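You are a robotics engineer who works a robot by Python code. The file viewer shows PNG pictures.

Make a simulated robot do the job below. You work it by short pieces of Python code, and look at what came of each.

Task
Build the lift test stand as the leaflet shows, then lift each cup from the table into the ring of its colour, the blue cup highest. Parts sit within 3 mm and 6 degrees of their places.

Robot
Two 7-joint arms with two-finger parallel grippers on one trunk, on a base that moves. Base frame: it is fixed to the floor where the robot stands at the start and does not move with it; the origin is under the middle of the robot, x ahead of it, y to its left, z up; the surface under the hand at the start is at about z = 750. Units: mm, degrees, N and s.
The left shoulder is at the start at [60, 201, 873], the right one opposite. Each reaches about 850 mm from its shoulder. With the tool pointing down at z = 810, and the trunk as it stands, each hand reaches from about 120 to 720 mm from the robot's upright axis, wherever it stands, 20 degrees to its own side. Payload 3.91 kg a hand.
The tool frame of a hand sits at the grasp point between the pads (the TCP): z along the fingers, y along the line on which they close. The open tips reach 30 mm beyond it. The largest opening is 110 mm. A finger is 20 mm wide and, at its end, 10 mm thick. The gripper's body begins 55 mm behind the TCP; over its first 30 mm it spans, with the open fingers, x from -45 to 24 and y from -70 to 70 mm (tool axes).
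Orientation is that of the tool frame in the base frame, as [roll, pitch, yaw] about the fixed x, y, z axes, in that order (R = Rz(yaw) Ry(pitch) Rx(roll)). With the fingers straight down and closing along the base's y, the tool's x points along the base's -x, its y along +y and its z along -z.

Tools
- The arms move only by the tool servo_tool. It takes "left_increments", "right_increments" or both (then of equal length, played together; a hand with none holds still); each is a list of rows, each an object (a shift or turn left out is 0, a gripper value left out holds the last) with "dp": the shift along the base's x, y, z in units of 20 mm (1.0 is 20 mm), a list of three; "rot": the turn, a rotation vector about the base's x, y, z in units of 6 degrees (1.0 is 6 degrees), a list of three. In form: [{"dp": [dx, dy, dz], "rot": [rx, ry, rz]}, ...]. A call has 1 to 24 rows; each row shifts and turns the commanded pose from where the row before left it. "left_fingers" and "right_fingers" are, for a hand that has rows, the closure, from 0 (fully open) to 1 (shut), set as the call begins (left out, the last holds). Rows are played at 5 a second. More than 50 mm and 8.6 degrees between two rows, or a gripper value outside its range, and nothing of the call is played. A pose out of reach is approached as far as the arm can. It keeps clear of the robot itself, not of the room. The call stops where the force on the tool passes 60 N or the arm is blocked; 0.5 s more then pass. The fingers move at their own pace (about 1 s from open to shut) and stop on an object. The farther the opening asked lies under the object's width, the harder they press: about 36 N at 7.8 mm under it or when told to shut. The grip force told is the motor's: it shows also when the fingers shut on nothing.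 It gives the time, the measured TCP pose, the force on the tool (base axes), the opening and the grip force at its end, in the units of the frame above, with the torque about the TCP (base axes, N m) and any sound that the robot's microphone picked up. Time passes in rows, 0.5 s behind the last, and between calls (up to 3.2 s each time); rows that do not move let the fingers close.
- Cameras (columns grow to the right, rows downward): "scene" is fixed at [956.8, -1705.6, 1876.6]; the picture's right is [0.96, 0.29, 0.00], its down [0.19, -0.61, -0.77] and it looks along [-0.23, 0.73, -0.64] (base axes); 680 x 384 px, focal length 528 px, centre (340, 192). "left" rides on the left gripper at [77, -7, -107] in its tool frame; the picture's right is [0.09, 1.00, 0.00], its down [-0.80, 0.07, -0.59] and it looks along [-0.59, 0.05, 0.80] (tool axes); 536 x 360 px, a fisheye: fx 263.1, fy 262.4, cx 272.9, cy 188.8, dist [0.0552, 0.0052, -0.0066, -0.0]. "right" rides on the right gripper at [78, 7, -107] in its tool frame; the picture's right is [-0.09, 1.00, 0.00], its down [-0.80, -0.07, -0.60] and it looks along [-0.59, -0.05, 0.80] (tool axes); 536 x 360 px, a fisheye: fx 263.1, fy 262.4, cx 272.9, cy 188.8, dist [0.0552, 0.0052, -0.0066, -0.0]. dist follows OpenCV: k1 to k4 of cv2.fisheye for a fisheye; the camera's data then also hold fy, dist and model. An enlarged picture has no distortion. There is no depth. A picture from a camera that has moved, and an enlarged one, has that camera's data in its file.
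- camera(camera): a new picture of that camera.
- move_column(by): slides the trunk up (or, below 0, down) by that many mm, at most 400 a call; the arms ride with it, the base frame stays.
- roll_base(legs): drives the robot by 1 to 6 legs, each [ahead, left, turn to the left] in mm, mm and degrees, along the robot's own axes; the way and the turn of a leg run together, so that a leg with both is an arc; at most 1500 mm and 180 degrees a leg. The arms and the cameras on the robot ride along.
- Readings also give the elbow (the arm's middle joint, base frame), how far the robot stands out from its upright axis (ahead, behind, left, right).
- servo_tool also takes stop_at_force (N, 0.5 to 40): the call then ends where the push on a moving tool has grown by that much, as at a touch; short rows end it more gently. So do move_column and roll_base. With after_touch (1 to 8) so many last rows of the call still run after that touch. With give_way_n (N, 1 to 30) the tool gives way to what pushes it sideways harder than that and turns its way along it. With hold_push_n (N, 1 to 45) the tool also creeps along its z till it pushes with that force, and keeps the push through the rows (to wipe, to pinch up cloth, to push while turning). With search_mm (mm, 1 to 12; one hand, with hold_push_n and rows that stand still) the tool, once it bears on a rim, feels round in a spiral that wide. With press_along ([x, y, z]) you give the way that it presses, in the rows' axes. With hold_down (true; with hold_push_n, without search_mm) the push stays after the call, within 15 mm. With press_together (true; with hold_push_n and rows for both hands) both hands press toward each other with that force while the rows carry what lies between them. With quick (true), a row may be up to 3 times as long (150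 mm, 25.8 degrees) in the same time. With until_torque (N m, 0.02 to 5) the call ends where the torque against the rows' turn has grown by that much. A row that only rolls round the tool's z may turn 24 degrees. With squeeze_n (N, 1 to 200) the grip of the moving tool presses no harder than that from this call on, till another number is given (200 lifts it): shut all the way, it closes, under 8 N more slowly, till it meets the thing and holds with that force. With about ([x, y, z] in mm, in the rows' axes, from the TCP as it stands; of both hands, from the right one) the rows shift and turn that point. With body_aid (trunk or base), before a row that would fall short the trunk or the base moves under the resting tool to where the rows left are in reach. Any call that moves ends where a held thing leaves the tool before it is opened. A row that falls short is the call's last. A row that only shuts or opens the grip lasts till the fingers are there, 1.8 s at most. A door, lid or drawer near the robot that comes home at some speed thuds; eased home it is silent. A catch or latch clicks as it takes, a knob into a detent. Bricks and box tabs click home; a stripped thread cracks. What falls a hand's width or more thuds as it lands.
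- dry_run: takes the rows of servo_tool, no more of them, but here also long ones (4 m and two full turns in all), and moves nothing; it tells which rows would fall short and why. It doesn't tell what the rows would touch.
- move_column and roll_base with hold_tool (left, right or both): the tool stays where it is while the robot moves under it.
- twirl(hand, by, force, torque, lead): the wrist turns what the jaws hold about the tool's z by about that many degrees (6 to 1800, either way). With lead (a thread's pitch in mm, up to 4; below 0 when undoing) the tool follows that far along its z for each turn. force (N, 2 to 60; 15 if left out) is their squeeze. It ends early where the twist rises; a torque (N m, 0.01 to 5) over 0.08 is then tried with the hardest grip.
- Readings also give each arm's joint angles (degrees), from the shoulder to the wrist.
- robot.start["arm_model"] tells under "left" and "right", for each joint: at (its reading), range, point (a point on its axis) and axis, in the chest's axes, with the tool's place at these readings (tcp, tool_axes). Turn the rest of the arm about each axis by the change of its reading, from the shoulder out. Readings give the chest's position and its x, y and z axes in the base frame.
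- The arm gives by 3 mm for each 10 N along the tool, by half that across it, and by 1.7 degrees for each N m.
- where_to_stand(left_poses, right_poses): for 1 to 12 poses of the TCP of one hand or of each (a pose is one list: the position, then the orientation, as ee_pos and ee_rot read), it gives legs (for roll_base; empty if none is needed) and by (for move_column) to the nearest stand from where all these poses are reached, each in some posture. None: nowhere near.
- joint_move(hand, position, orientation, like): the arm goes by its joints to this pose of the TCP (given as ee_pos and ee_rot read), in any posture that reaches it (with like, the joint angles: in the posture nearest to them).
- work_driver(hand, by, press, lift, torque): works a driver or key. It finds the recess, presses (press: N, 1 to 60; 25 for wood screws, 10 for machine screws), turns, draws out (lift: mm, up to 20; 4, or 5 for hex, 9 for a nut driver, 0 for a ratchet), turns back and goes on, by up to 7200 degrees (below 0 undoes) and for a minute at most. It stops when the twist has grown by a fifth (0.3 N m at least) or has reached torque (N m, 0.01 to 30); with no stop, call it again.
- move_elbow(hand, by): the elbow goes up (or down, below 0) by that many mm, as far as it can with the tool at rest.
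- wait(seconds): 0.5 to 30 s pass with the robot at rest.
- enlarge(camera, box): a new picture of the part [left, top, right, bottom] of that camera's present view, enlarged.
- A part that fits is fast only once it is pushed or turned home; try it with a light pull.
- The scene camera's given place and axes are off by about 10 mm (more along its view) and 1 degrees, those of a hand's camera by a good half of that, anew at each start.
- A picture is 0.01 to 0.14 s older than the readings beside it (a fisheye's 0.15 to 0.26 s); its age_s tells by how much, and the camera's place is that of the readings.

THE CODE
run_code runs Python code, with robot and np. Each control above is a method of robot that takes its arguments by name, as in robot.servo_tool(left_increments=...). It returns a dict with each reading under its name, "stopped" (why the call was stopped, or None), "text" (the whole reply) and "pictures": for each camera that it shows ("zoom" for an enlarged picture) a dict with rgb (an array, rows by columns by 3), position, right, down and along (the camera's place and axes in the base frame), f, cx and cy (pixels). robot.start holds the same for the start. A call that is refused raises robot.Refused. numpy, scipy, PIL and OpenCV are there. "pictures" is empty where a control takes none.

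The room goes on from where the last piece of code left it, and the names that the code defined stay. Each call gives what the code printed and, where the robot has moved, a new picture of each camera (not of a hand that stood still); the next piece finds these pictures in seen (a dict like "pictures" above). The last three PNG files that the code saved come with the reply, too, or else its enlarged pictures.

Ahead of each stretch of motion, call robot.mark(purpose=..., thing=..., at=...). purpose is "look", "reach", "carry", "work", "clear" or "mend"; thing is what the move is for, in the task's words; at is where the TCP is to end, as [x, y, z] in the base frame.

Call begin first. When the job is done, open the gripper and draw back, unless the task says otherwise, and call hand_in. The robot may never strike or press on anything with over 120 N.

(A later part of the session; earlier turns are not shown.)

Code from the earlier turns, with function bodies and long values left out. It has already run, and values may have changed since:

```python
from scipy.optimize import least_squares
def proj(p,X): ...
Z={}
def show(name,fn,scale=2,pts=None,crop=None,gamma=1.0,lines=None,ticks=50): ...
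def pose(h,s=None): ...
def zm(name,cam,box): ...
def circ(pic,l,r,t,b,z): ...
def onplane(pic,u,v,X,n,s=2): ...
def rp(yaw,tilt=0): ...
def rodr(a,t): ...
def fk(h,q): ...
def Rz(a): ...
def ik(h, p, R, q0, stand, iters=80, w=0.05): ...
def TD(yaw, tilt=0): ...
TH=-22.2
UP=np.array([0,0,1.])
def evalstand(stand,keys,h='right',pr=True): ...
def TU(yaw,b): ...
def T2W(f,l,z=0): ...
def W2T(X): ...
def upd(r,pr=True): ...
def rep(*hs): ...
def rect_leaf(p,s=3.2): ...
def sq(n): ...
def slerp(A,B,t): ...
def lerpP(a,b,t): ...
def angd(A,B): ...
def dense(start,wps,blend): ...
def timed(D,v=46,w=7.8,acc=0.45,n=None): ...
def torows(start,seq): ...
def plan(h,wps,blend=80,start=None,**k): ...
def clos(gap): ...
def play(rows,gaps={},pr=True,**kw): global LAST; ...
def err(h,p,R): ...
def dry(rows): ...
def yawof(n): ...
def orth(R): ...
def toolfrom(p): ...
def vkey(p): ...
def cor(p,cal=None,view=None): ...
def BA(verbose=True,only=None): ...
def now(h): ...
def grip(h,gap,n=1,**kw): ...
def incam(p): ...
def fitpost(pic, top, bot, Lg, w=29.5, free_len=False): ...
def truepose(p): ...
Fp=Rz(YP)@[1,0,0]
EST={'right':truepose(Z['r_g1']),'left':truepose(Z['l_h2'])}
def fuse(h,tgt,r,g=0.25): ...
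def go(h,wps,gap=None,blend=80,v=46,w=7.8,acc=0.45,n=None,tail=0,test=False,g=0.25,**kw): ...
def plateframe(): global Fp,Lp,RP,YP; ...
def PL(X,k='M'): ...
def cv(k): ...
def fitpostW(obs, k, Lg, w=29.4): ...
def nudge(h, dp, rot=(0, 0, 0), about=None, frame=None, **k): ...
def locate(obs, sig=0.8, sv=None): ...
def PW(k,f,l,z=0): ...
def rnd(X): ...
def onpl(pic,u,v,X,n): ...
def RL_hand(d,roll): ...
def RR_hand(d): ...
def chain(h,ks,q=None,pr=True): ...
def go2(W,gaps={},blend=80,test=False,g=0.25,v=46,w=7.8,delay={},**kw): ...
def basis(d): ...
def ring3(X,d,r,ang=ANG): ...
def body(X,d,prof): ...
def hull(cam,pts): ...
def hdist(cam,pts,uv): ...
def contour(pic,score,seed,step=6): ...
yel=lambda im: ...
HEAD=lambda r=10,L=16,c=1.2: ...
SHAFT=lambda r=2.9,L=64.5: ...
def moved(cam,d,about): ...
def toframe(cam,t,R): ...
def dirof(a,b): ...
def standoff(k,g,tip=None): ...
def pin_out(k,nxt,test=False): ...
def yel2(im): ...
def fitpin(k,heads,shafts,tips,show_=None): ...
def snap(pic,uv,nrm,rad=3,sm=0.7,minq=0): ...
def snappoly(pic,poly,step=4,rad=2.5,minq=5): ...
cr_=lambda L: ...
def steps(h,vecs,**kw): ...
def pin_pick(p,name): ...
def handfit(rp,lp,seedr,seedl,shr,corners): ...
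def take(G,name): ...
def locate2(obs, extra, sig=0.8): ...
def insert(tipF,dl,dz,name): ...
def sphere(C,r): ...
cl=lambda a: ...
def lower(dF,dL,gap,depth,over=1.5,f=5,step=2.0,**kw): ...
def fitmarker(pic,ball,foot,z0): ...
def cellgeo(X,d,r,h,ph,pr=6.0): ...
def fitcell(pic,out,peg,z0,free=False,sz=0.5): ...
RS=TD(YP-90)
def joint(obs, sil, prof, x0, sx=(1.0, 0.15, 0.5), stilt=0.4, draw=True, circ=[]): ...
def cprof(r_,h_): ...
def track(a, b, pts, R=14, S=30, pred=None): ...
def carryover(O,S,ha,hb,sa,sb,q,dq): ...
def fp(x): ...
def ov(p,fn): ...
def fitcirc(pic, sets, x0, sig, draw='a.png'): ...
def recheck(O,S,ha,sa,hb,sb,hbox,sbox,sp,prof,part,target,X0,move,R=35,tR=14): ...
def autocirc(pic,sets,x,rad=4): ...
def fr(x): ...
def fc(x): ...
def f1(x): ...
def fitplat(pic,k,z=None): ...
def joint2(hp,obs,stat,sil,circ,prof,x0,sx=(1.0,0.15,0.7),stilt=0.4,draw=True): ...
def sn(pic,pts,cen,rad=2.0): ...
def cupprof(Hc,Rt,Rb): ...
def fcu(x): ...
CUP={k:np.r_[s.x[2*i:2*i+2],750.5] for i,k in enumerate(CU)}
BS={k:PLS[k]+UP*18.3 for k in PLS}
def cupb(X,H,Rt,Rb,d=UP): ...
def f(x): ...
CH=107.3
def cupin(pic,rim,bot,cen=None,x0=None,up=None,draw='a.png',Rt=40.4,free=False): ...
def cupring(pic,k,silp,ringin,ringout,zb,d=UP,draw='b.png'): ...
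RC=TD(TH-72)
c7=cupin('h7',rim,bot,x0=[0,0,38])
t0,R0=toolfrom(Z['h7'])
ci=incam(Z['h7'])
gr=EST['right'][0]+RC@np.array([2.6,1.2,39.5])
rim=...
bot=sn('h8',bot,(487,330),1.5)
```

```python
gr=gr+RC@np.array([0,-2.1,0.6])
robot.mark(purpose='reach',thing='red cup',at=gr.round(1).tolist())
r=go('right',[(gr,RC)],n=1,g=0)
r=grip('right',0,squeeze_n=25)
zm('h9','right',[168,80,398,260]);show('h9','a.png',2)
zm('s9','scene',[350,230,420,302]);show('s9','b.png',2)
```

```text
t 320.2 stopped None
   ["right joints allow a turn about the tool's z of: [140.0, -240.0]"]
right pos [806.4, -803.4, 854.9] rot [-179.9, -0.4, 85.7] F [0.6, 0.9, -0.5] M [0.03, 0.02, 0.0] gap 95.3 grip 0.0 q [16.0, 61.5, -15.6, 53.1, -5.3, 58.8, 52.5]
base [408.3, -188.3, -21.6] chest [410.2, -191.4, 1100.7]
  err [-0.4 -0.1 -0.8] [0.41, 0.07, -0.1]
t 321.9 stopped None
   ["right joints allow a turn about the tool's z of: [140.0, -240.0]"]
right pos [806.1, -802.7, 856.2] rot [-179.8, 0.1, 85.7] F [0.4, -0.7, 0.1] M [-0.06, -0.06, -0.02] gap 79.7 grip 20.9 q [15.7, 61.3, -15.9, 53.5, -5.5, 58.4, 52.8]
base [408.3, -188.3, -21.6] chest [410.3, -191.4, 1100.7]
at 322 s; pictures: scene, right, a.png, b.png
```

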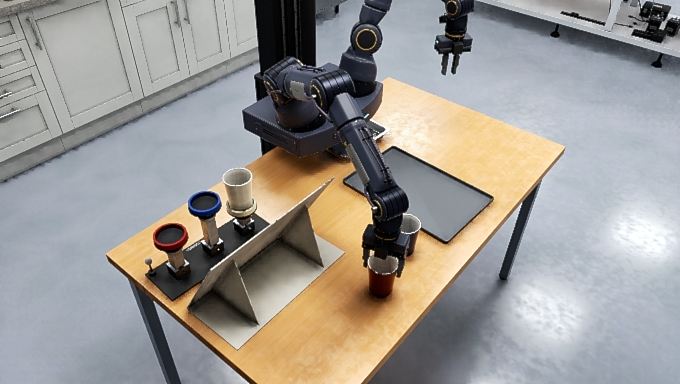

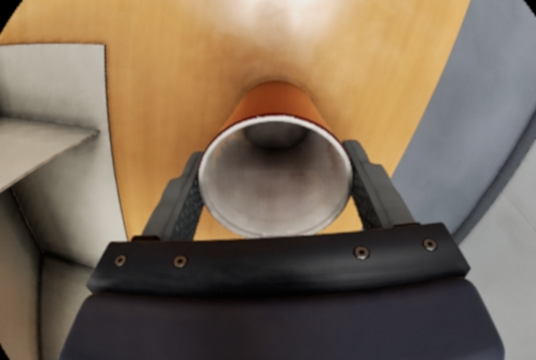

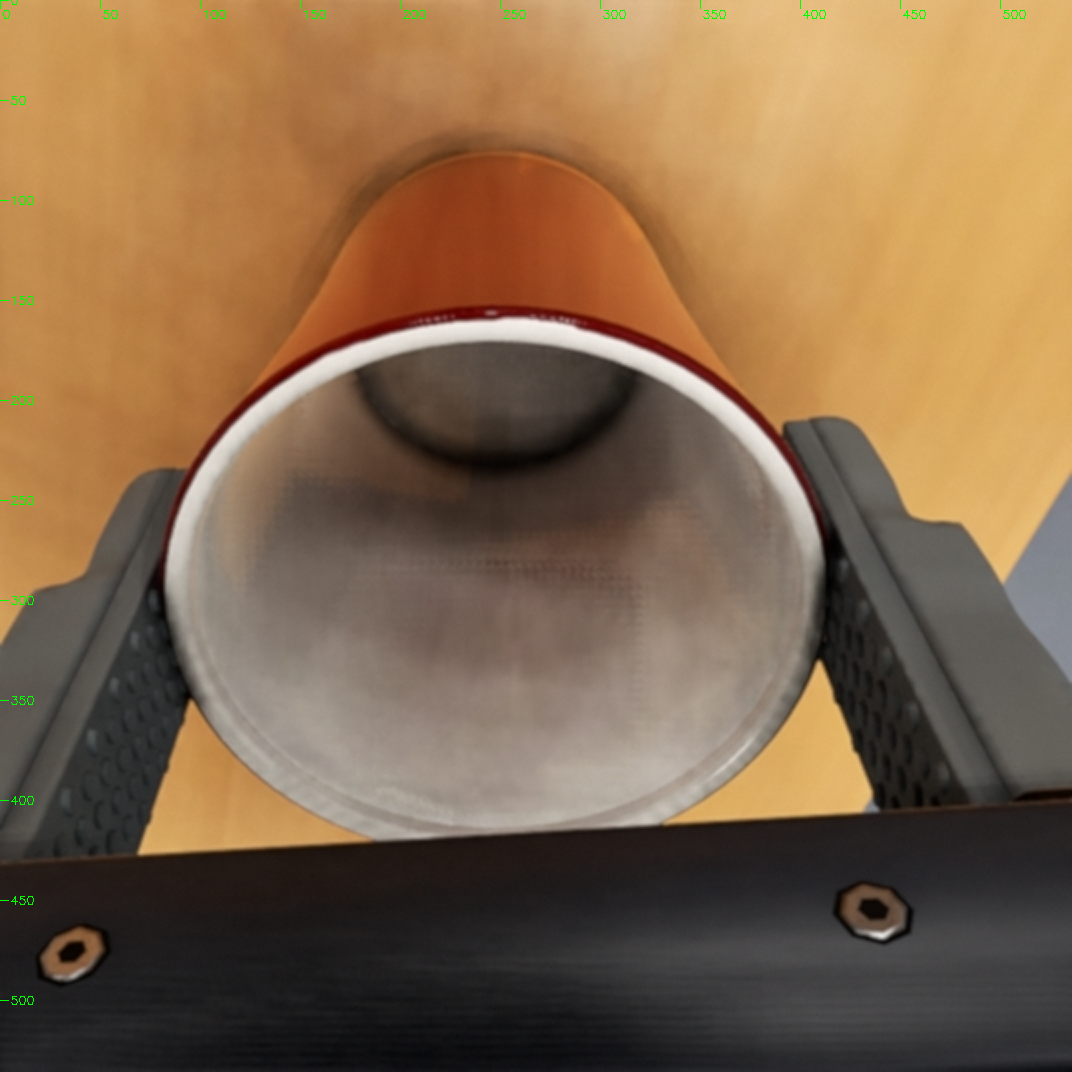

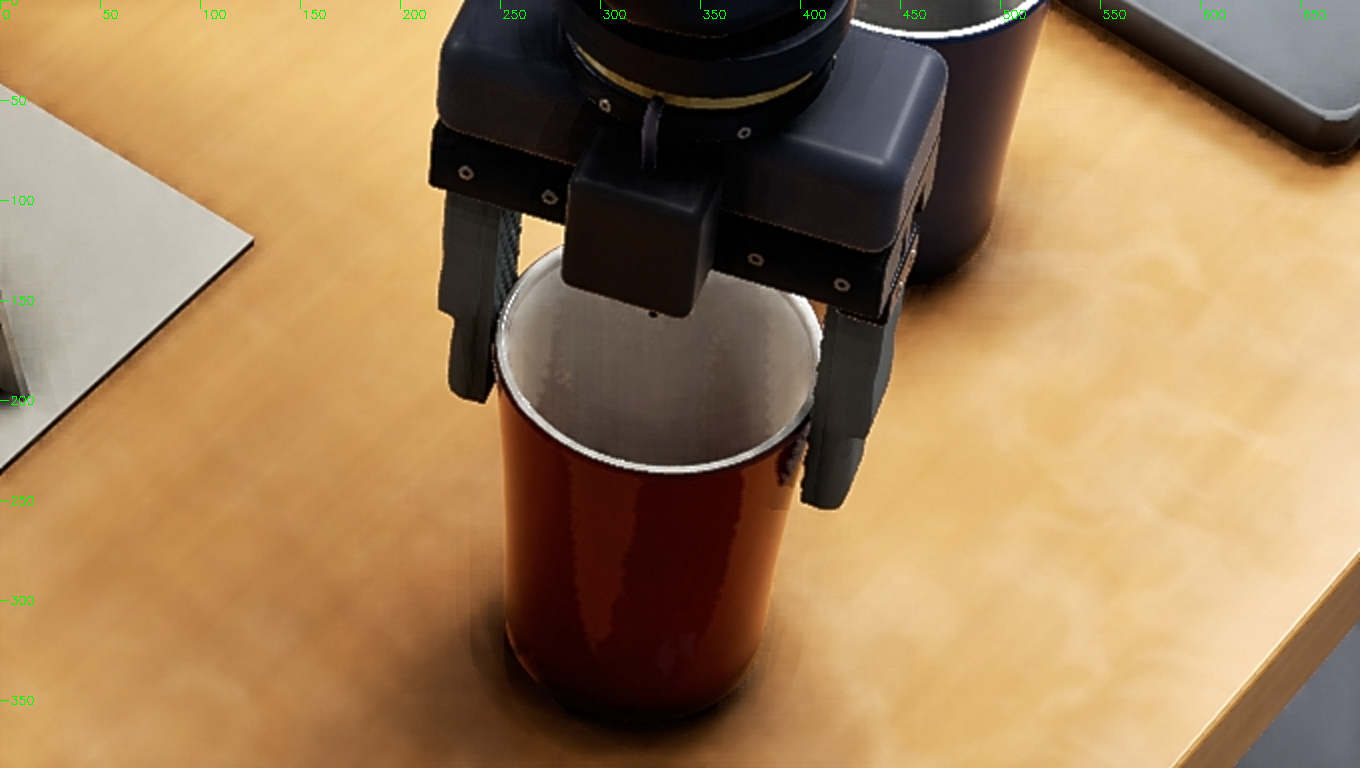

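```python
def cupin2(pic,rim,sil,bot,Rt=40.2,H=None,draw='a.png'):
    H=H or CH;ci=incam(Z[pic])
    def geo(x):
        d=np.array([np.radians(x[3]),np.radians(x[4]),-1]);d/=np.linalg.norm(d);X=x[:3]-d*x[7];B,Bt=cupb(X,x[7],x[5],x[8],d)
        return X,d,Bt,ring3(X+d*4.6,d,x[6]),body(X,d,cupprof(x[7],x[5],x[8])[1]+[(40,x[8]+1.5)])
    def f(x):
        X,d,Bt,Bb,B=geo(x);return np.r_[hdist(ci,Bt,np.array(rim)/2)/.7,hdist(ci,B,np.array(sil)/2)/1.0,hdist(ci,Bb,np.array(bot)/2)/1.5,x[3:5]/2,(x[5]-Rt)/0.15,(x[6]-30)/0.5,(x[7]-H)/1,(x[8]-33.1)/0.4]
    s=least_squares(f,np.r_[0,0,0,0,0,Rt,30,H,33.1],loss='soft_l1');X,d,Bt,Bb,B=geo(s.x)
    print('rim centre in tool',s.x.round(2).tolist(),'base',X.round(2).tolist(),'axis',d.round(4).tolist());print(s.fun.round(1).tolist())
    if draw: show(pic,draw,2,lines=[cl(hull(ci,Bt)[1]),cl(proj(ci,Bb)),cl(hull(ci,B)[1])])
    return s.x[:3],X,d
rim=[(163,580),(174,505),(214,432),(278,371),(352,331),(422,311),(494,305),(574,313),(644,336),(714,376),(776,432),(813,502),(826,570),(815,660),(782,720),(724,783),(670,820),(370,838),(300,805),(238,756),(192,696)]
sil=[(355,228),(385,190),(430,163),(495,151),(560,160),(605,186),(636,224)]
sil=sn('h9',sil,(495,310),1.5)
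bot=[(356,378),(382,421),(432,459),(499,474),(562,461),(614,423),(640,378)]
bot=sn('h9',bot,(499,330),1.5)
c9=cupin2('h9',rim,sil,bot,Rt=40.1,H=106.5)
t,R=pose('right');print((t+R@c9[1]).round(1).tolist(),(R@c9[2]).round(4).tolist())
Xr=c9[1].copy()
hv=BS['R']-1.5*Fp+UP*20-RS@Xr
t,R=EST['right']
W_=[(t+UP*110,RC,60),(T2W(985,-490,1150),TD(TH-76),80),(T2W(720,-680,1152),TD(TH-87),80),(hv+UP*45,RS,45),(hv,RS)]
rows,seq=plan('right',W_,80,start=EST['right'],v=44,w=7.5,acc=0.36)
print(len(rows))
for t_,R_ in seq: print(np.round(W2T(t_+R_@Xr),0).tolist())
dry({'right':rows})
chain('right',[(str(i),)+tuple(seq[i]) for i in range(0,len(seq),2)])
print([j['range'] for j in robot.start['arm_model']['right']['joints']] if 'joints' in robot.start['arm_model']['right'] else robot.start['arm_model']['right'])
```

```text
rim centre in tool [0.22, -0.05, -1.6, 1.12, -0.59, 40.06, 30.37, 106.08, 33.6] base [-1.85, 1.04, 104.46] axis [0.0195, -0.0103, -0.9998]
[-0.4, 0.4, -0.1, -0.2, 0.0, 0.3, 0.1, 0.2, -0.7, -0.8, 1.3, 0.1, -0.7, 1.1, -0.8, -0.3, 1.2, -0.1, -0.5, -0.4, 0.6, 0.0, 0.4, 0.4, 0.3, 0.3, -0.1, -0.7, -0.9, -0.1, 0.3, 0.7, 0.8, 0.7, -0.5, 0.6, -0.3, -0.2, 0.7, -0.4, 1.2]
[806.6, -804.8, 751.7] [-0.0052, 0.0217, 0.9998]
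22
[1052.0, -440.0, 759.0]
[1052.0, -440.0, 781.0]
[1052.0, -441.0, 819.0]
[1047.0, -444.0, 861.0]
[1037.0, -452.0, 902.0]
[1023.0, -463.0, 942.0]
[1009.0, -474.0, 981.0]
[989.0, -489.0, 1015.0]
[960.0, -510.0, 1038.0]
[926.0, -535.0, 1046.0]
[891.0, -560.0, 1046.0]
[856.0, -585.0, 1047.0]
[821.0, -610.0, 1047.0]
[786.0, -635.0, 1047.0]
[751.0, -660.0, 1044.0]
[717.0, -683.0, 1035.0]
[683.0, -705.0, 1020.0]
[651.0, -725.0, 999.0]
[621.0, -744.0, 976.0]
[602.0, -756.0, 946.0]
[598.0, -758.0, 924.0]
[598.0, -758.0, 917.0]
22 rows: every row is in reach
   right 0      err   0.0 margin  50 [ 16.  61. -16.  52.  -5.  60.  52.] elbow [ 797. -348. 1226.] wrist [1050. -439. 1068.]
   right 2      err   0.0 margin  50 [ 13.  56. -17.  52.  -5.  65.  52.] elbow [ 783. -342. 1258.] wrist [1050. -439. 1128.]
   right 4      err   0.0 margin  41 [ 11.  48. -20.  52.  -4.  74.  51.] elbow [ 757. -339. 1299.] wrist [1036. -451. 1212.]
   right 6      err   0.0 margin  32 [ 10.  41. -23.  50.  -3.  83.  49.] elbow [ 728. -340. 1330.] wrist [1008. -472. 1290.]
   right 8      err   0.0 margin  27 [ 10.  33. -27.  51.  -3.  88.  46.] elbow [ 693. -346. 1357.] wrist [ 959. -509. 1347.]
   right 10     err   0.0 margin  29 [ 14.  26. -31.  58.  -2.  86.  40.] elbow [ 653. -357. 1376.] wrist [ 890. -558. 1356.]
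   right 12     err   0.0 margin  30 [ 21.  21. -33.  62.  -1.  85.  32.] elbow [ 623. -368. 1384.] wrist [ 820. -608. 1356.]
   right 14     err   0.0 margin  30 [ 32.  19. -34.  61.   2.  85.  24.] elbow [ 606. -383. 1382.] wrist [ 750. -658. 1354.]
   right 16     err   0.0 margin  33 [ 45.  21. -34.  61.   6.  82.  15.] elbow [ 597. -406. 1370.] wrist [ 682. -703. 1329.]
   right 18     err   0.0 margin  36 [ 57.  26. -34.  59.  12.  79.   7.] elbow [ 592. -438. 1347.] wrist [ 620. -742. 1285.]
   right 20     err   0.0 margin  42 [ 61.  30. -34.  61.  16.  73.   3.] elbow [ 595. -458. 1326.] wrist [ 597. -756. 1234.]
{'at': [18.76, -8.07, 1.34, 83.89, -19.06, 97.49, -21.04], 'range': [[-129.0, 129.0], [-84.0, 118.0], [-147.0, 147.0], [2.0, 152.0], [-164.0, 164.0], [-115.0, 115.0], [-172.0, 172.0]], 'point': [[59.1, -145.4, -150.7], [58.9, -200.5, 0.5], [45.3, -230.5, 96.4], [13.5, -300.5, 320.2], [105.9, -336.1, 333.4], [302.2, -411.6, 361.4], [302.3, -411.6, 291.4]], 'axis': [[0.0012, 0.3419, -0.9398], [0.3211, 0.8898, 0.3242], [-0.1342, -0.2961, 0.9457], [0.2991, 0.8977, 0.3235], [0.9251, -0.3559, 0.1323], [0.3591, 0.9333, -0.0002], [0.0017, -0.0008, -1.0]], 'slides': [False, False, False, False, False, False, False], 'tcp': [302.5, -411.7, 156.4], 'tool_axes': [[-1.0, 0.0001, -0.0017], [0.0001, 1.0, -0.0008], [0.0017, -0.0008, -1.0]]}
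at 322 s; pictures: scene, a.png
```

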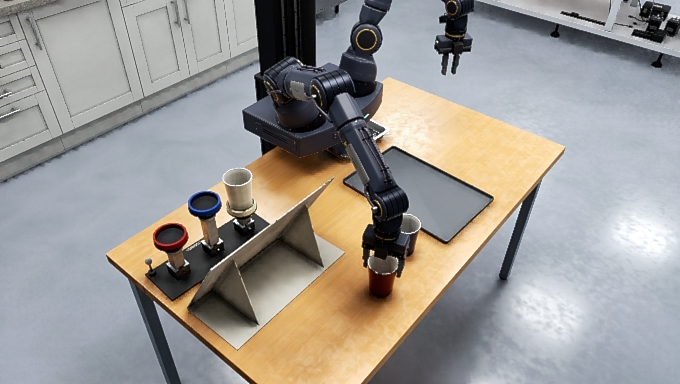

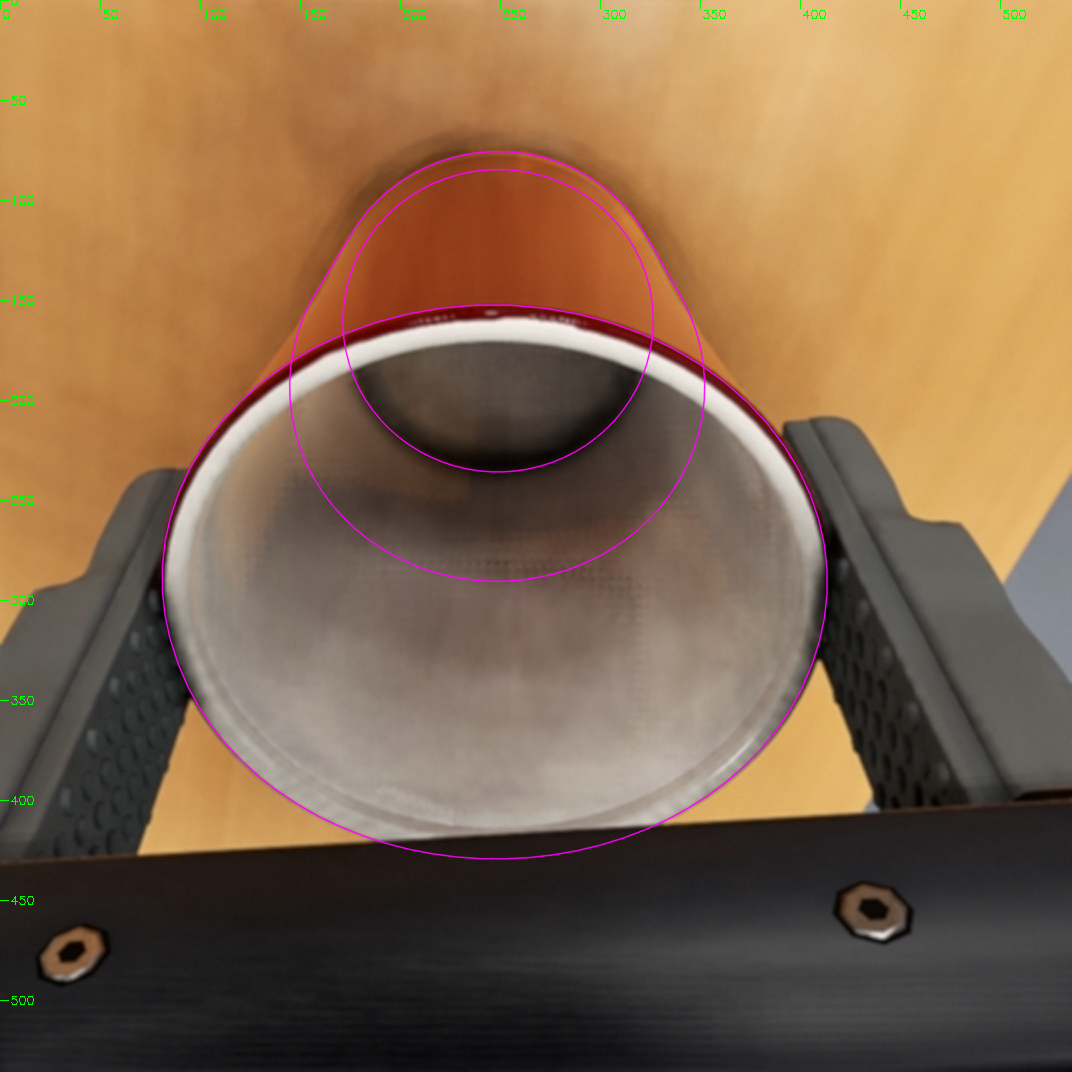

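```python
W_=[(t+UP*110,RC,60),(T2W(985,-490,1154),TD(TH-76),80),(T2W(720,-680,1156),TD(TH-87),80),(hv+UP*50,RS,45),(hv,RS)]
robot.mark(purpose='carry',thing='red cup',at=(hv-UP*20).round(1).tolist())
r=go('right',W_,v=44,w=7.5,acc=0.36,g=0,n=24)
zm('h10','right',[168,80,398,260]);show('h10','a.png',2)
zm('s10','scene',[130,186,200,262]);show('s10','b.png',2)
```

```text
t 327.9 stopped None
   ["right joints allow a turn about the tool's z of: [180.0, -190.0]"]
right pos [267.9, -925.2, 1020.6] rot [179.9, 0.0, 64.8] F [-0.4, -0.4, -2.2] M [-0.02, -0.02, -0.02] gap 79.7 grip 21.4 q [62.9, 28.9, -29.8, 63.4, 13.9, 70.8, 4.3]
base [408.3, -188.3, -21.6] chest [409.7, -191.3, 1100.8]
  err [ 0.6  0.7 -0.4] [-0.04, -0.09, 0.02]
at 328 s; pictures: scene, right, a.png, b.png
```

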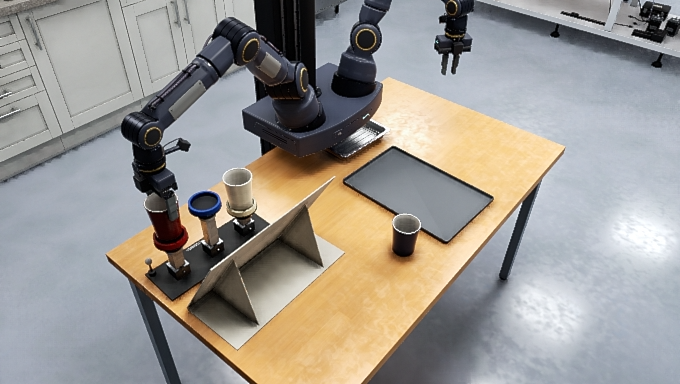

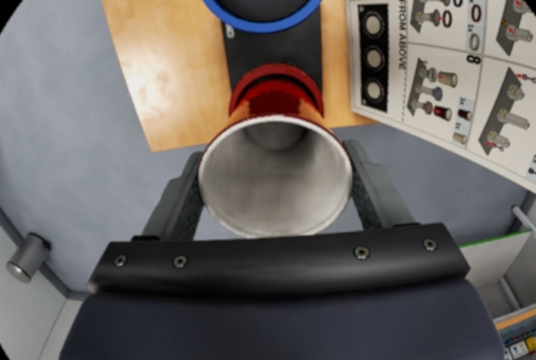

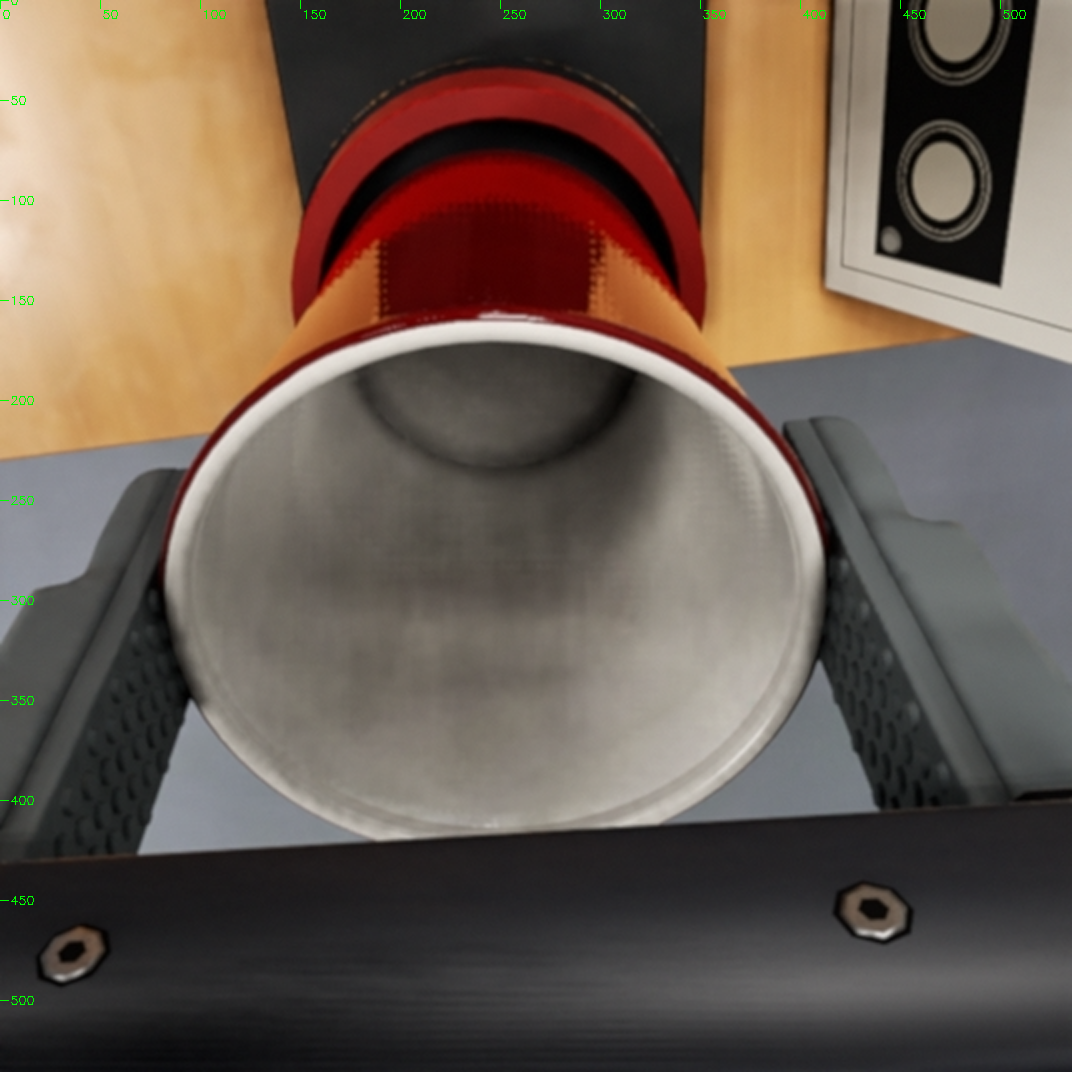

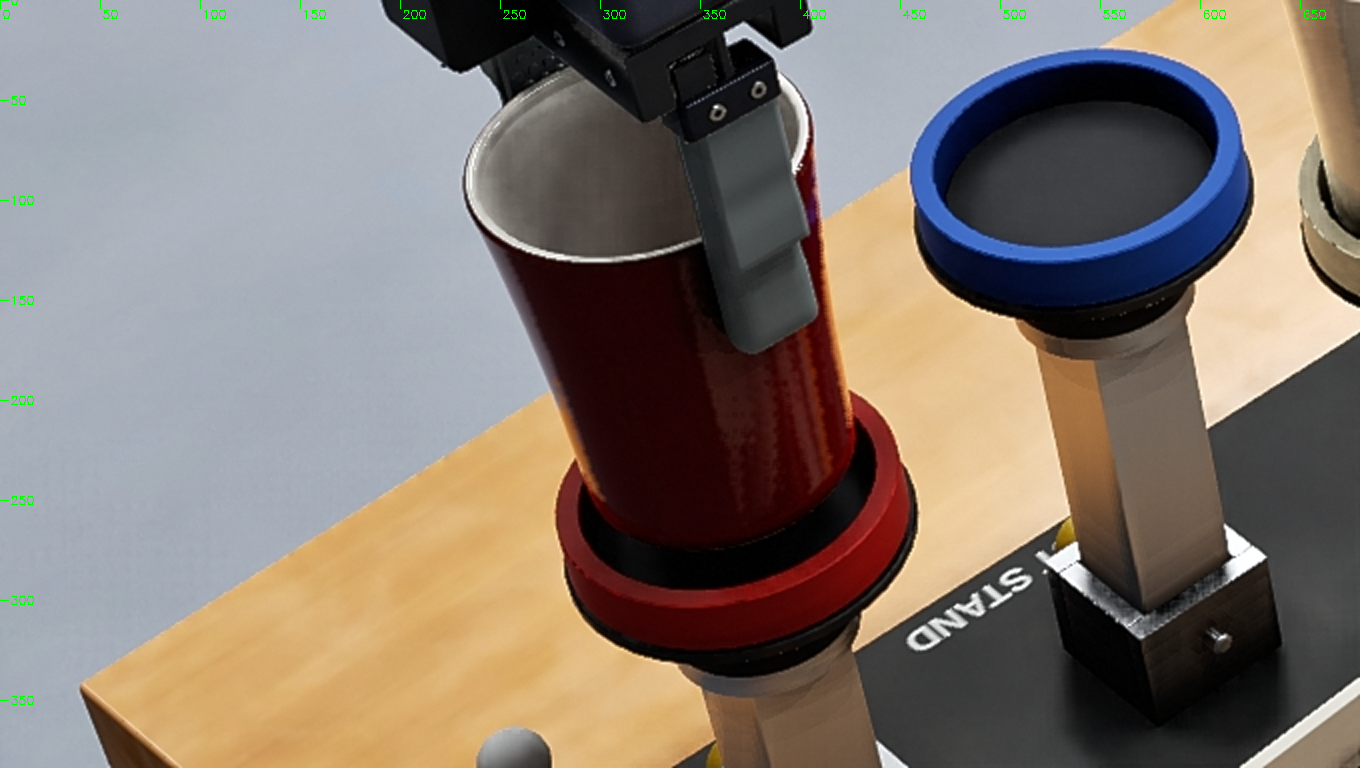

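```python
CH0=CH;CH=106.3
t,R=pose('right');zb=(t+R@Xr)[2];print(zb,((t+R@Xr-BS['R'])@RP).round(1).tolist())
silp=[(463,180),(470,145),(500,106),(780,73),(803,100),(813,130),(856,435),(846,475),(815,510),(765,537),(700,549),(650,544),(610,524),(588,495),(470,212)]
rin=[(579,515),(592,555),(630,581),(700,590),(770,576),(835,540),(870,492),(876,460),(866,430)]
rout=[(556,520),(562,488),(576,462),(856,395),(880,418),(896,450)]
dv=cupring('s10','R',silp,rin,rout,zb,d=R@c9[2])
def ringin(pic,rin,rout,sil,X,d,z0,draw='a.png'):
    ci=incam(Z[pic]);u=toolfrom(Z[pic])[1].T@UP
    def geo(x): return ring3(x[:3],u,36.3),ring3(x[:3],u,42.5),body(np.r_[x[3:5],X[2]],d,cupprof(CH,40,33.4)[1]+[(40,34.9)])
    def f(x):
        a,b,B=geo(x);return np.r_[hdist(ci,a,np.array(rin)/2)/.7,hdist(ci,b,np.array(rout)/2)/1.,hdist(ci,B,np.array(sil)/2)/.7,(x[2]-z0)/1.0]
    s=least_squares(f,np.r_[0,0,z0,X[:2]],loss='soft_l1');x=s.x;a,b,B=geo(x)
    Rt=toolfrom(Z[pic])[1];print('ring in tool',x[:3].round(2).tolist(),'cup base',x[3:].round(2).tolist(),'cup-ring F,L,Z',((Rt@(np.r_[x[3:5],X[2]]-x[:3]))@RP).round(2).tolist());print(s.fun.round(1).tolist())
    show(pic,draw,2,lines=[cl(proj(ci,a)),cl(proj(ci,b)),cl(hull(ci,B)[1])])
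ri=sn('h10',[(321,265),(342,205),(385,158),(440,127),(500,117),(560,127),(615,160),(658,210),(678,270)],(500,300),1.5)
ro=[(293,300),(298,235),(325,172),(375,118),(435,81),(500,68),(565,80),(625,117),(672,172),(700,235),(706,295)]
si=sn('h10',[(355,228),(385,190),(430,162),(497,149),(560,159),(605,186),(640,226)],(497,310),1.5)
ringin('h10',ri,ro,si,Xr,c9[2],Xr[2]+zb-BS['R'][2]-11.5)
```

```text
916.1418096464668 [-1.1, 0.9, 19.6]
ring off (F,L) [-1.04, -0.01, 0.0] cup off [-0.46, 0.47, 0.0] cup-ring [0.58, 0.48, 0.0] [-1.07, -0.27, 33.43]
[-0.1, 0.7, 0.5, -0.6, -0.2, 1.5, 0.2, 1.2, 0.8, 0.1, -0.9, -0.7, 0.1, 0.4, 0.6, 0.8, 2.2, 1.1, -1.1, -1.6, -0.6, -0.1, 1.5, 2.5, -1.0, -1.4, -1.6, -0.0, -1.4, -1.2, -2.1, -0.5, 1.1]
ring in tool [-1.22, 1.21, 112.23] cup base [-1.25, 0.94] cup-ring F,L,Z [-0.29, -0.05, 7.77]
[0.9, 1.3, -1.0, -1.5, -1.3, -1.3, -0.7, 0.3, 1.3, -1.2, -0.7, -0.0, 0.9, 4.1, 5.7, 4.6, 1.5, -0.6, -0.5, -0.2, -0.2, 0.1, -0.4, 0.4, 0.2, -0.0, -0.4, -0.3]
at 328 s; pictures: b.png, a.png
```

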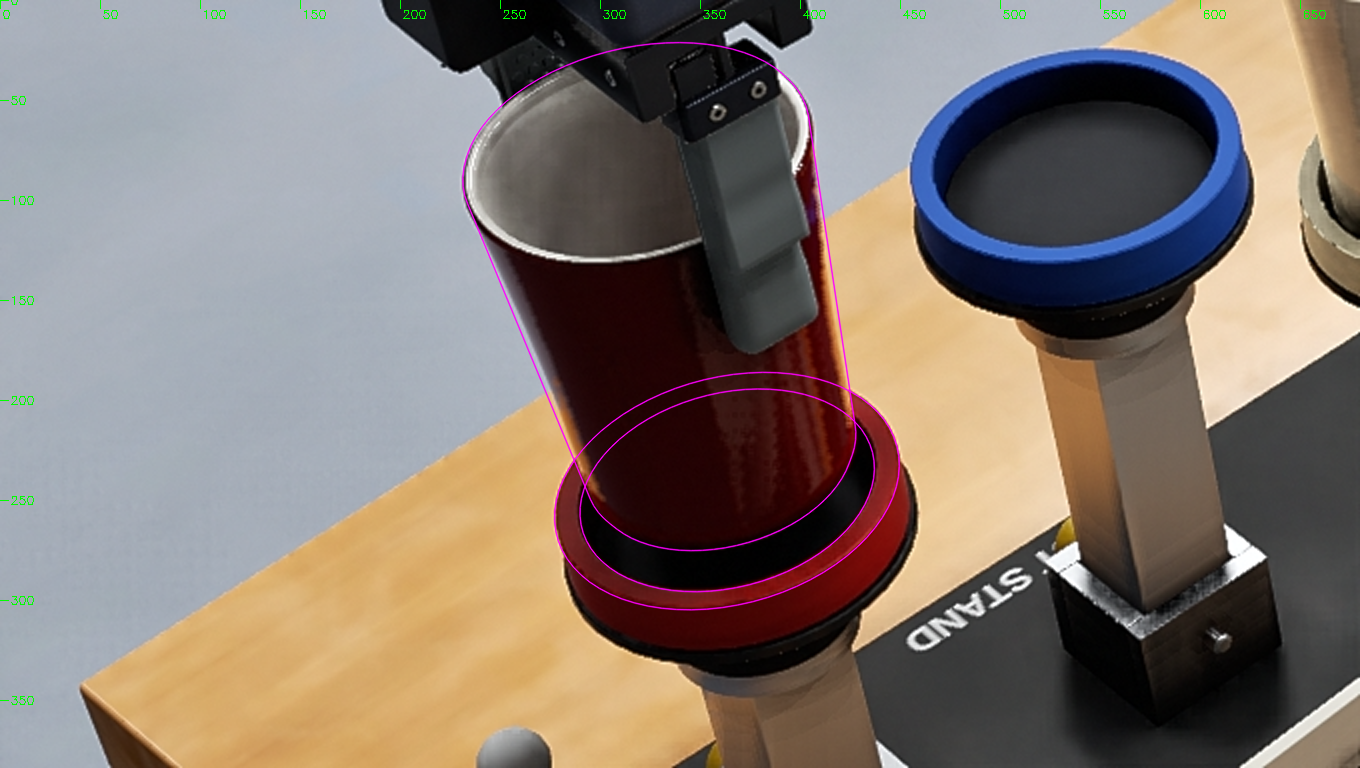

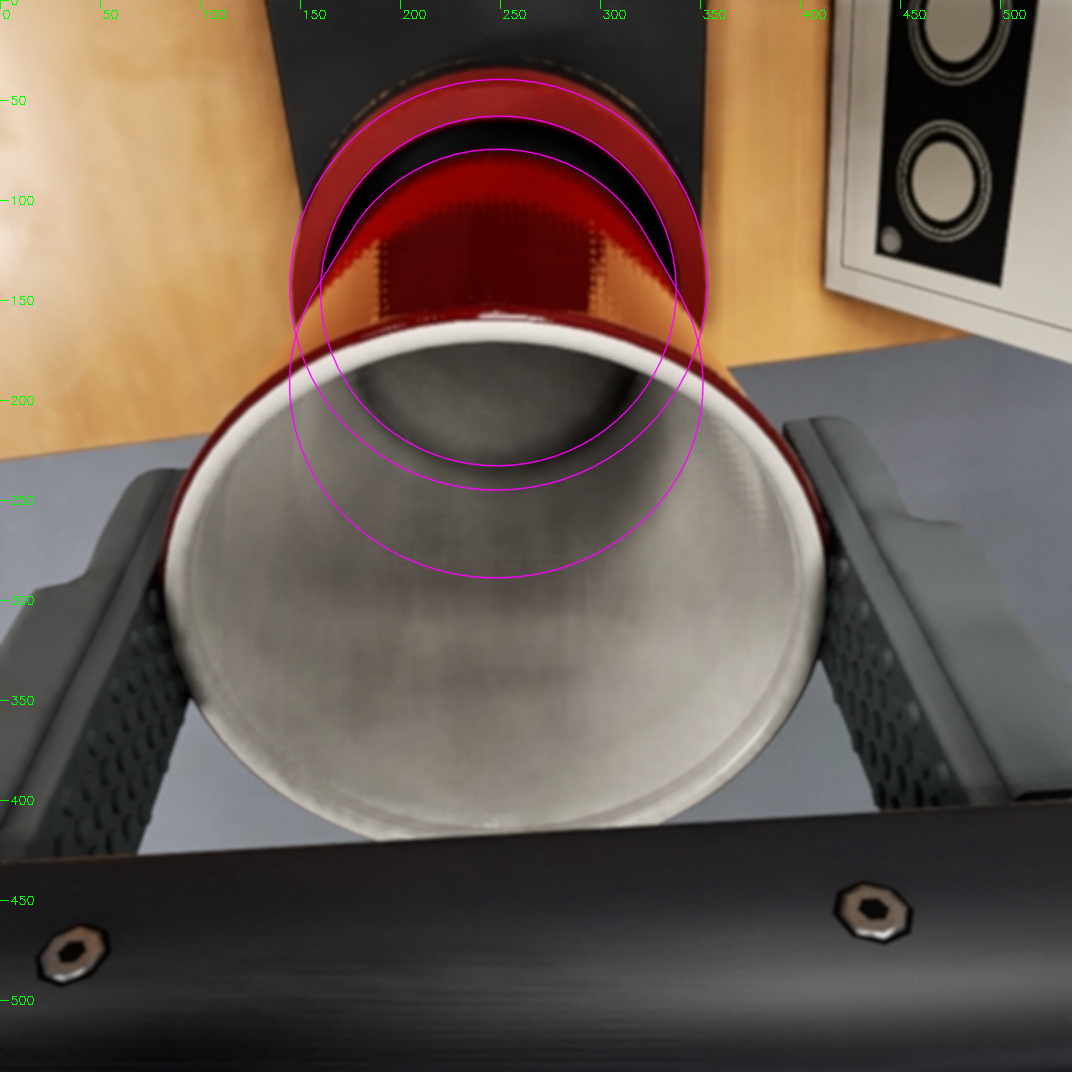

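```python
robot.mark(purpose='carry',thing='red cup',at=(hv-UP*19.5).round(1).tolist())
r=steps('right',[-UP*4,-UP*5,-UP*4,-UP*3,-UP*1.5,-UP*1,-UP*1,-UP*1,-UP*1,-UP*1],stop_at_force=4)
t,R=pose('right');print(((t+R@Xr-BS['R'])@RP).round(1).tolist())
zm('h11','right',[168,80,398,260]);show('h11','a.png',2)
zm('s11','scene',[130,186,200,262]);show('s11','b.png',2)
```

```text
t 330.2 stopped stopped in row 9 (right hand): the force on the tool changed by as much as was asked; the commanded pose now lies on the row's line, as far along as the tool got
   ["right joints allow a turn about the tool's z of: [180.0, -190.0]", "stopped in row 9 (right hand): the force on the tool changed by as much as was asked; the commanded pose now lies on the row's line, as far along as the tool got"]
right pos [268.4, -927.0, 1003.3] rot [180.0, -0.1, 64.8] F [0.0, -0.9, -1.4] M [0.0, 0.01, 0.01] gap 79.7 grip 21.3 q [63.2, 30.4, -29.6, 64.3, 14.3, 68.7, 4.0]
base [408.3, -188.3, -21.6] chest [409.8, -191.2, 1100.8]
  moved [  1.5  -0.5 -17.7] of [  0.    0.  -22.5]
[-0.0, -0.3, 2.3]
at 330 s; pictures: scene, right, a.png, b.png
```

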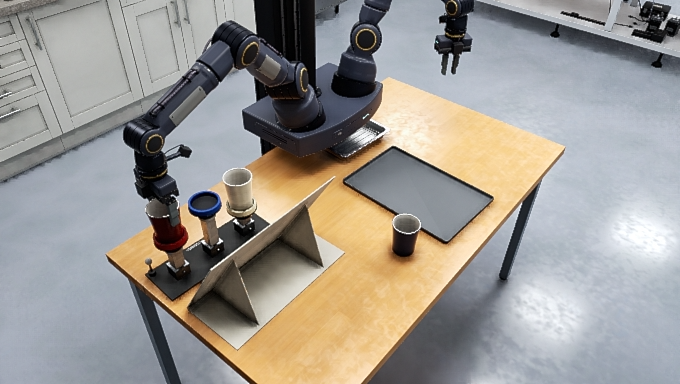

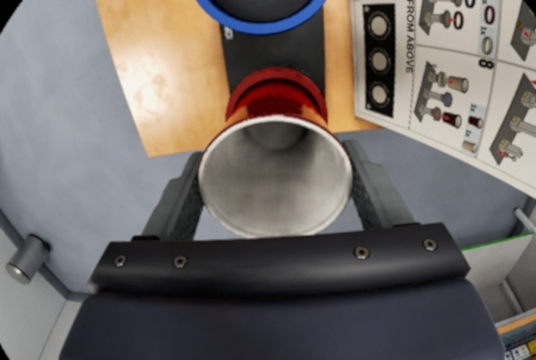

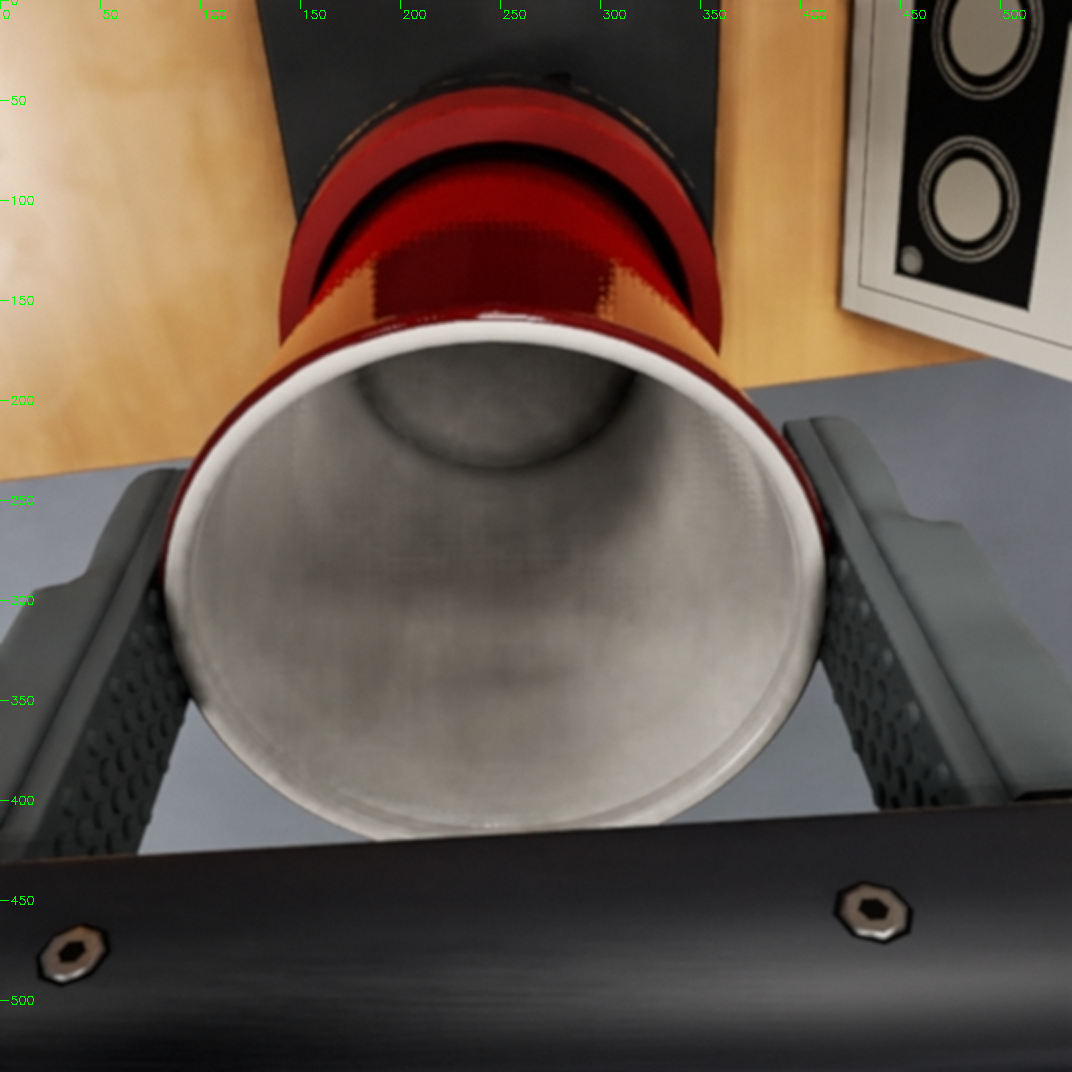

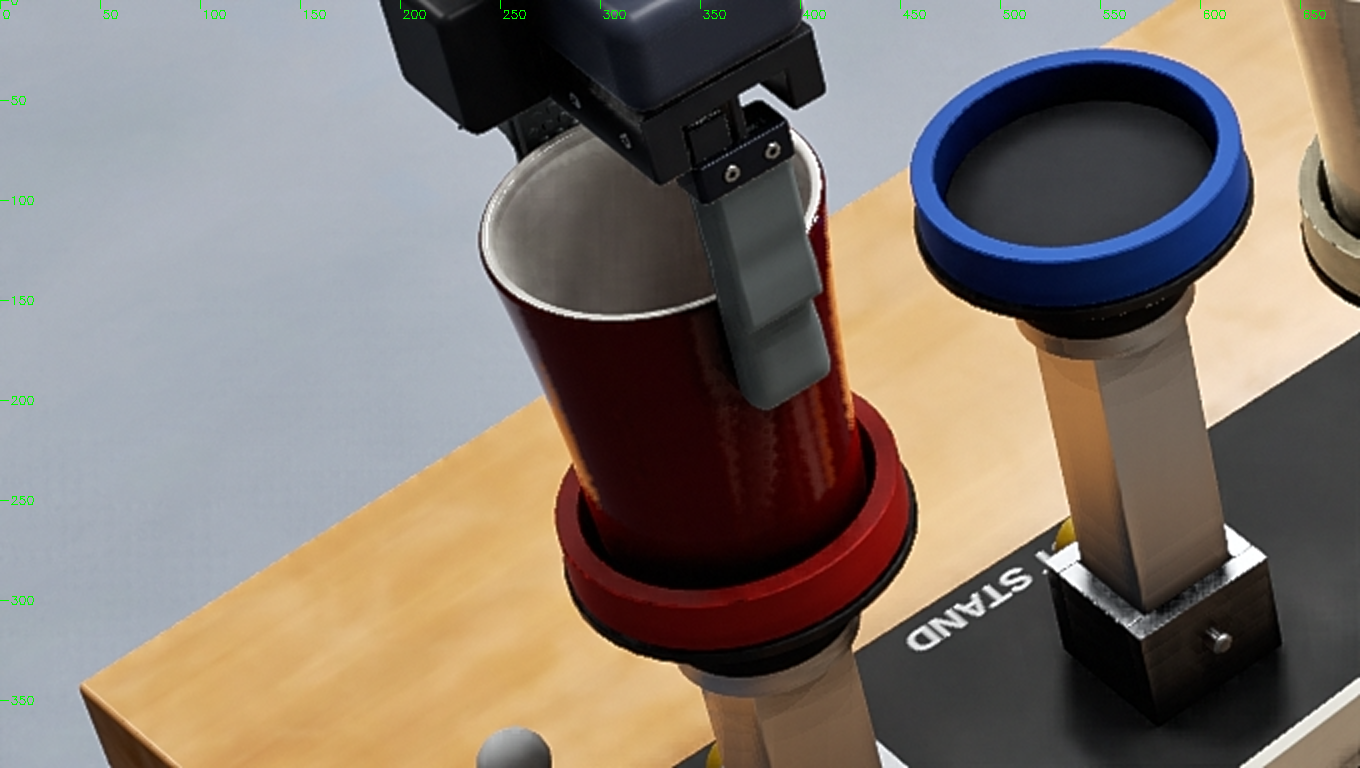

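```python
silp=[(479,240),(486,203),(515,165),(795,131),(817,157),(827,190),(866,480),(598,530),(485,270)]
dv=cupring('s11','R',silp,rin,rout,BS['R'][2]+0.5,d=R@c9[2])
t,R=EST['right']
RB=TD(TH-80)
hb=CUP['blue']+np.array([1.0,0.5,0])+UP*(106.3+38)
W_=[(t+UP*70,RS,35),(T2W(700,-645,1085),TD(TH-90),80),(T2W(925,-385,1088),TD(TH-83),70),(hb+UP*70,RB,55),(hb,RB)]
rows,seq=plan('right',W_,80,start=EST['right'],v=46,w=7.5,acc=0.42)
print(len(rows))
for t_,R_ in seq: print(np.round(W2T(t_+R_[:,2]*30),0).tolist())
dry({'right':rows})
```

```text
ring off (F,L) [-1.04, -0.01, 0.0] cup off [-1.83, 0.78, 0.0] cup-ring [-0.79, 0.79, 0.0] [-0.75, -0.49, 33.12]
[0.4, 0.7, -0.1, -0.3, 0.4, 2.0, 0.3, -0.3, 1.6, 0.8, 2.2, 1.1, -1.1, -1.6, -0.6, -0.1, 1.5, 2.5, -1.0, -1.4, -1.6, -0.0, -1.4, -1.2, -1.5, -1.0, 0.1]
20
[599.0, -757.0, 983.0]
[599.0, -757.0, 1011.0]
[614.0, -740.0, 1044.0]
[645.0, -706.0, 1049.0]
[675.0, -673.0, 1052.0]
[705.0, -639.0, 1054.0]
[735.0, -605.0, 1055.0]
[765.0, -570.0, 1056.0]
[794.0, -536.0, 1056.0]
[824.0, -502.0, 1057.0]
[854.0, -468.0, 1057.0]
[883.0, -433.0, 1057.0]
[913.0, -399.0, 1051.0]
[940.0, -368.0, 1034.0]
[964.0, -341.0, 1006.0]
[986.0, -315.0, 976.0]
[1006.0, -292.0, 943.0]
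[1016.0, -281.0, 902.0]
[1017.0, -279.0, 874.0]
[1017.0, -279.0, 865.0]
20 rows: every row is in reach
at 330 s; pictures: scene, b.png
```

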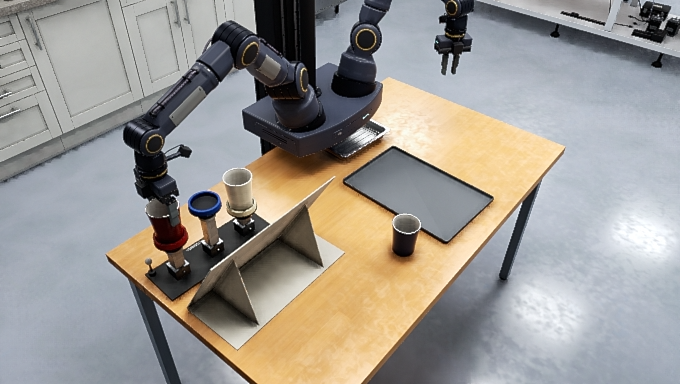

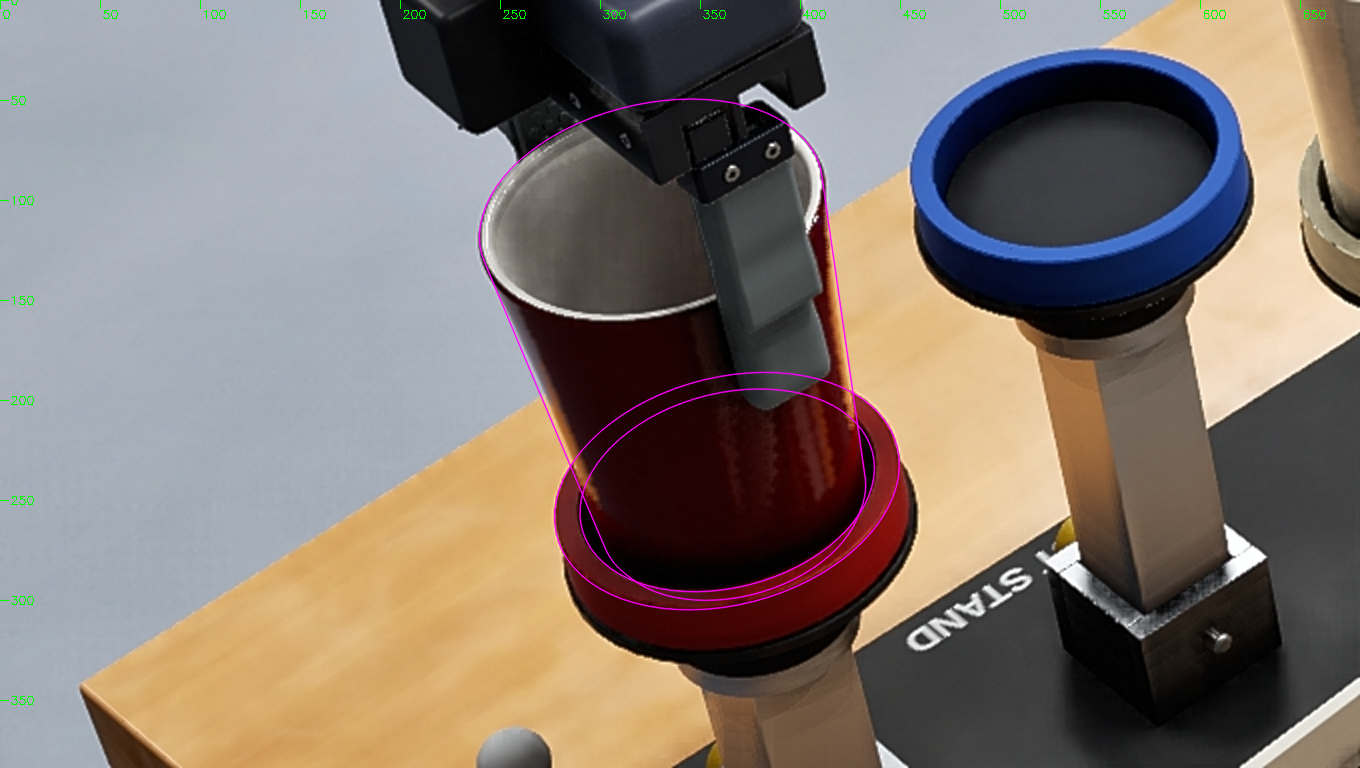

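```python
robot.mark(purpose='clear',thing='red cup',at=(t+UP*76).round(1).tolist())
grip('right',97)
W_[0]=(t+UP*76,RS,30)
robot.mark(purpose='reach',thing='blue cup',at=(hb-UP*39).round(1).tolist())
r=go('right',W_,v=46,w=7.5,acc=0.42,g=0,n=22)
zm('s12','scene',[130,186,200,262]);show('s12','c.png',2)
zm('s13','scene',[372,192,442,264]);show('s13','b.png',2)
zm('h12','right',[168,50,398,260]);show('h12','a.png',2)
```

```text
t 330.9 stopped None
   ["right joints allow a turn about the tool's z of: [180.0, -190.0]"]
right pos [266.8, -925.7, 1002.6] rot [-179.9, -0.1, 64.8] F [0.7, 0.2, 0.3] M [-0.02, -0.02, 0.01] gap 96.7 grip 0.0 q [63.1, 30.3, -29.6, 64.5, 14.3, 68.6, 4.0]
base [408.3, -188.3, -21.6] chest [409.8, -191.1, 1100.8]
t 336.3 stopped None
   ["right joints allow a turn about the tool's z of: [130.0, -280.0]"]
right pos [835.1, -642.6, 895.8] rot [-179.9, 0.3, 77.9] F [0.4, -0.1, -0.2] M [0.0, -0.03, -0.03] gap 96.7 grip 0.1 q [0.5, 50.7, -9.9, 78.1, -16.4, 50.3, 84.3]
base [408.3, -188.3, -21.6] chest [409.5, -191.0, 1099.2]
  err [-1.   0.2  1. ] [-0.27, 0.16, 0.1]
at 336 s; pictures: scene, right, c.png, b.png, a.png
```

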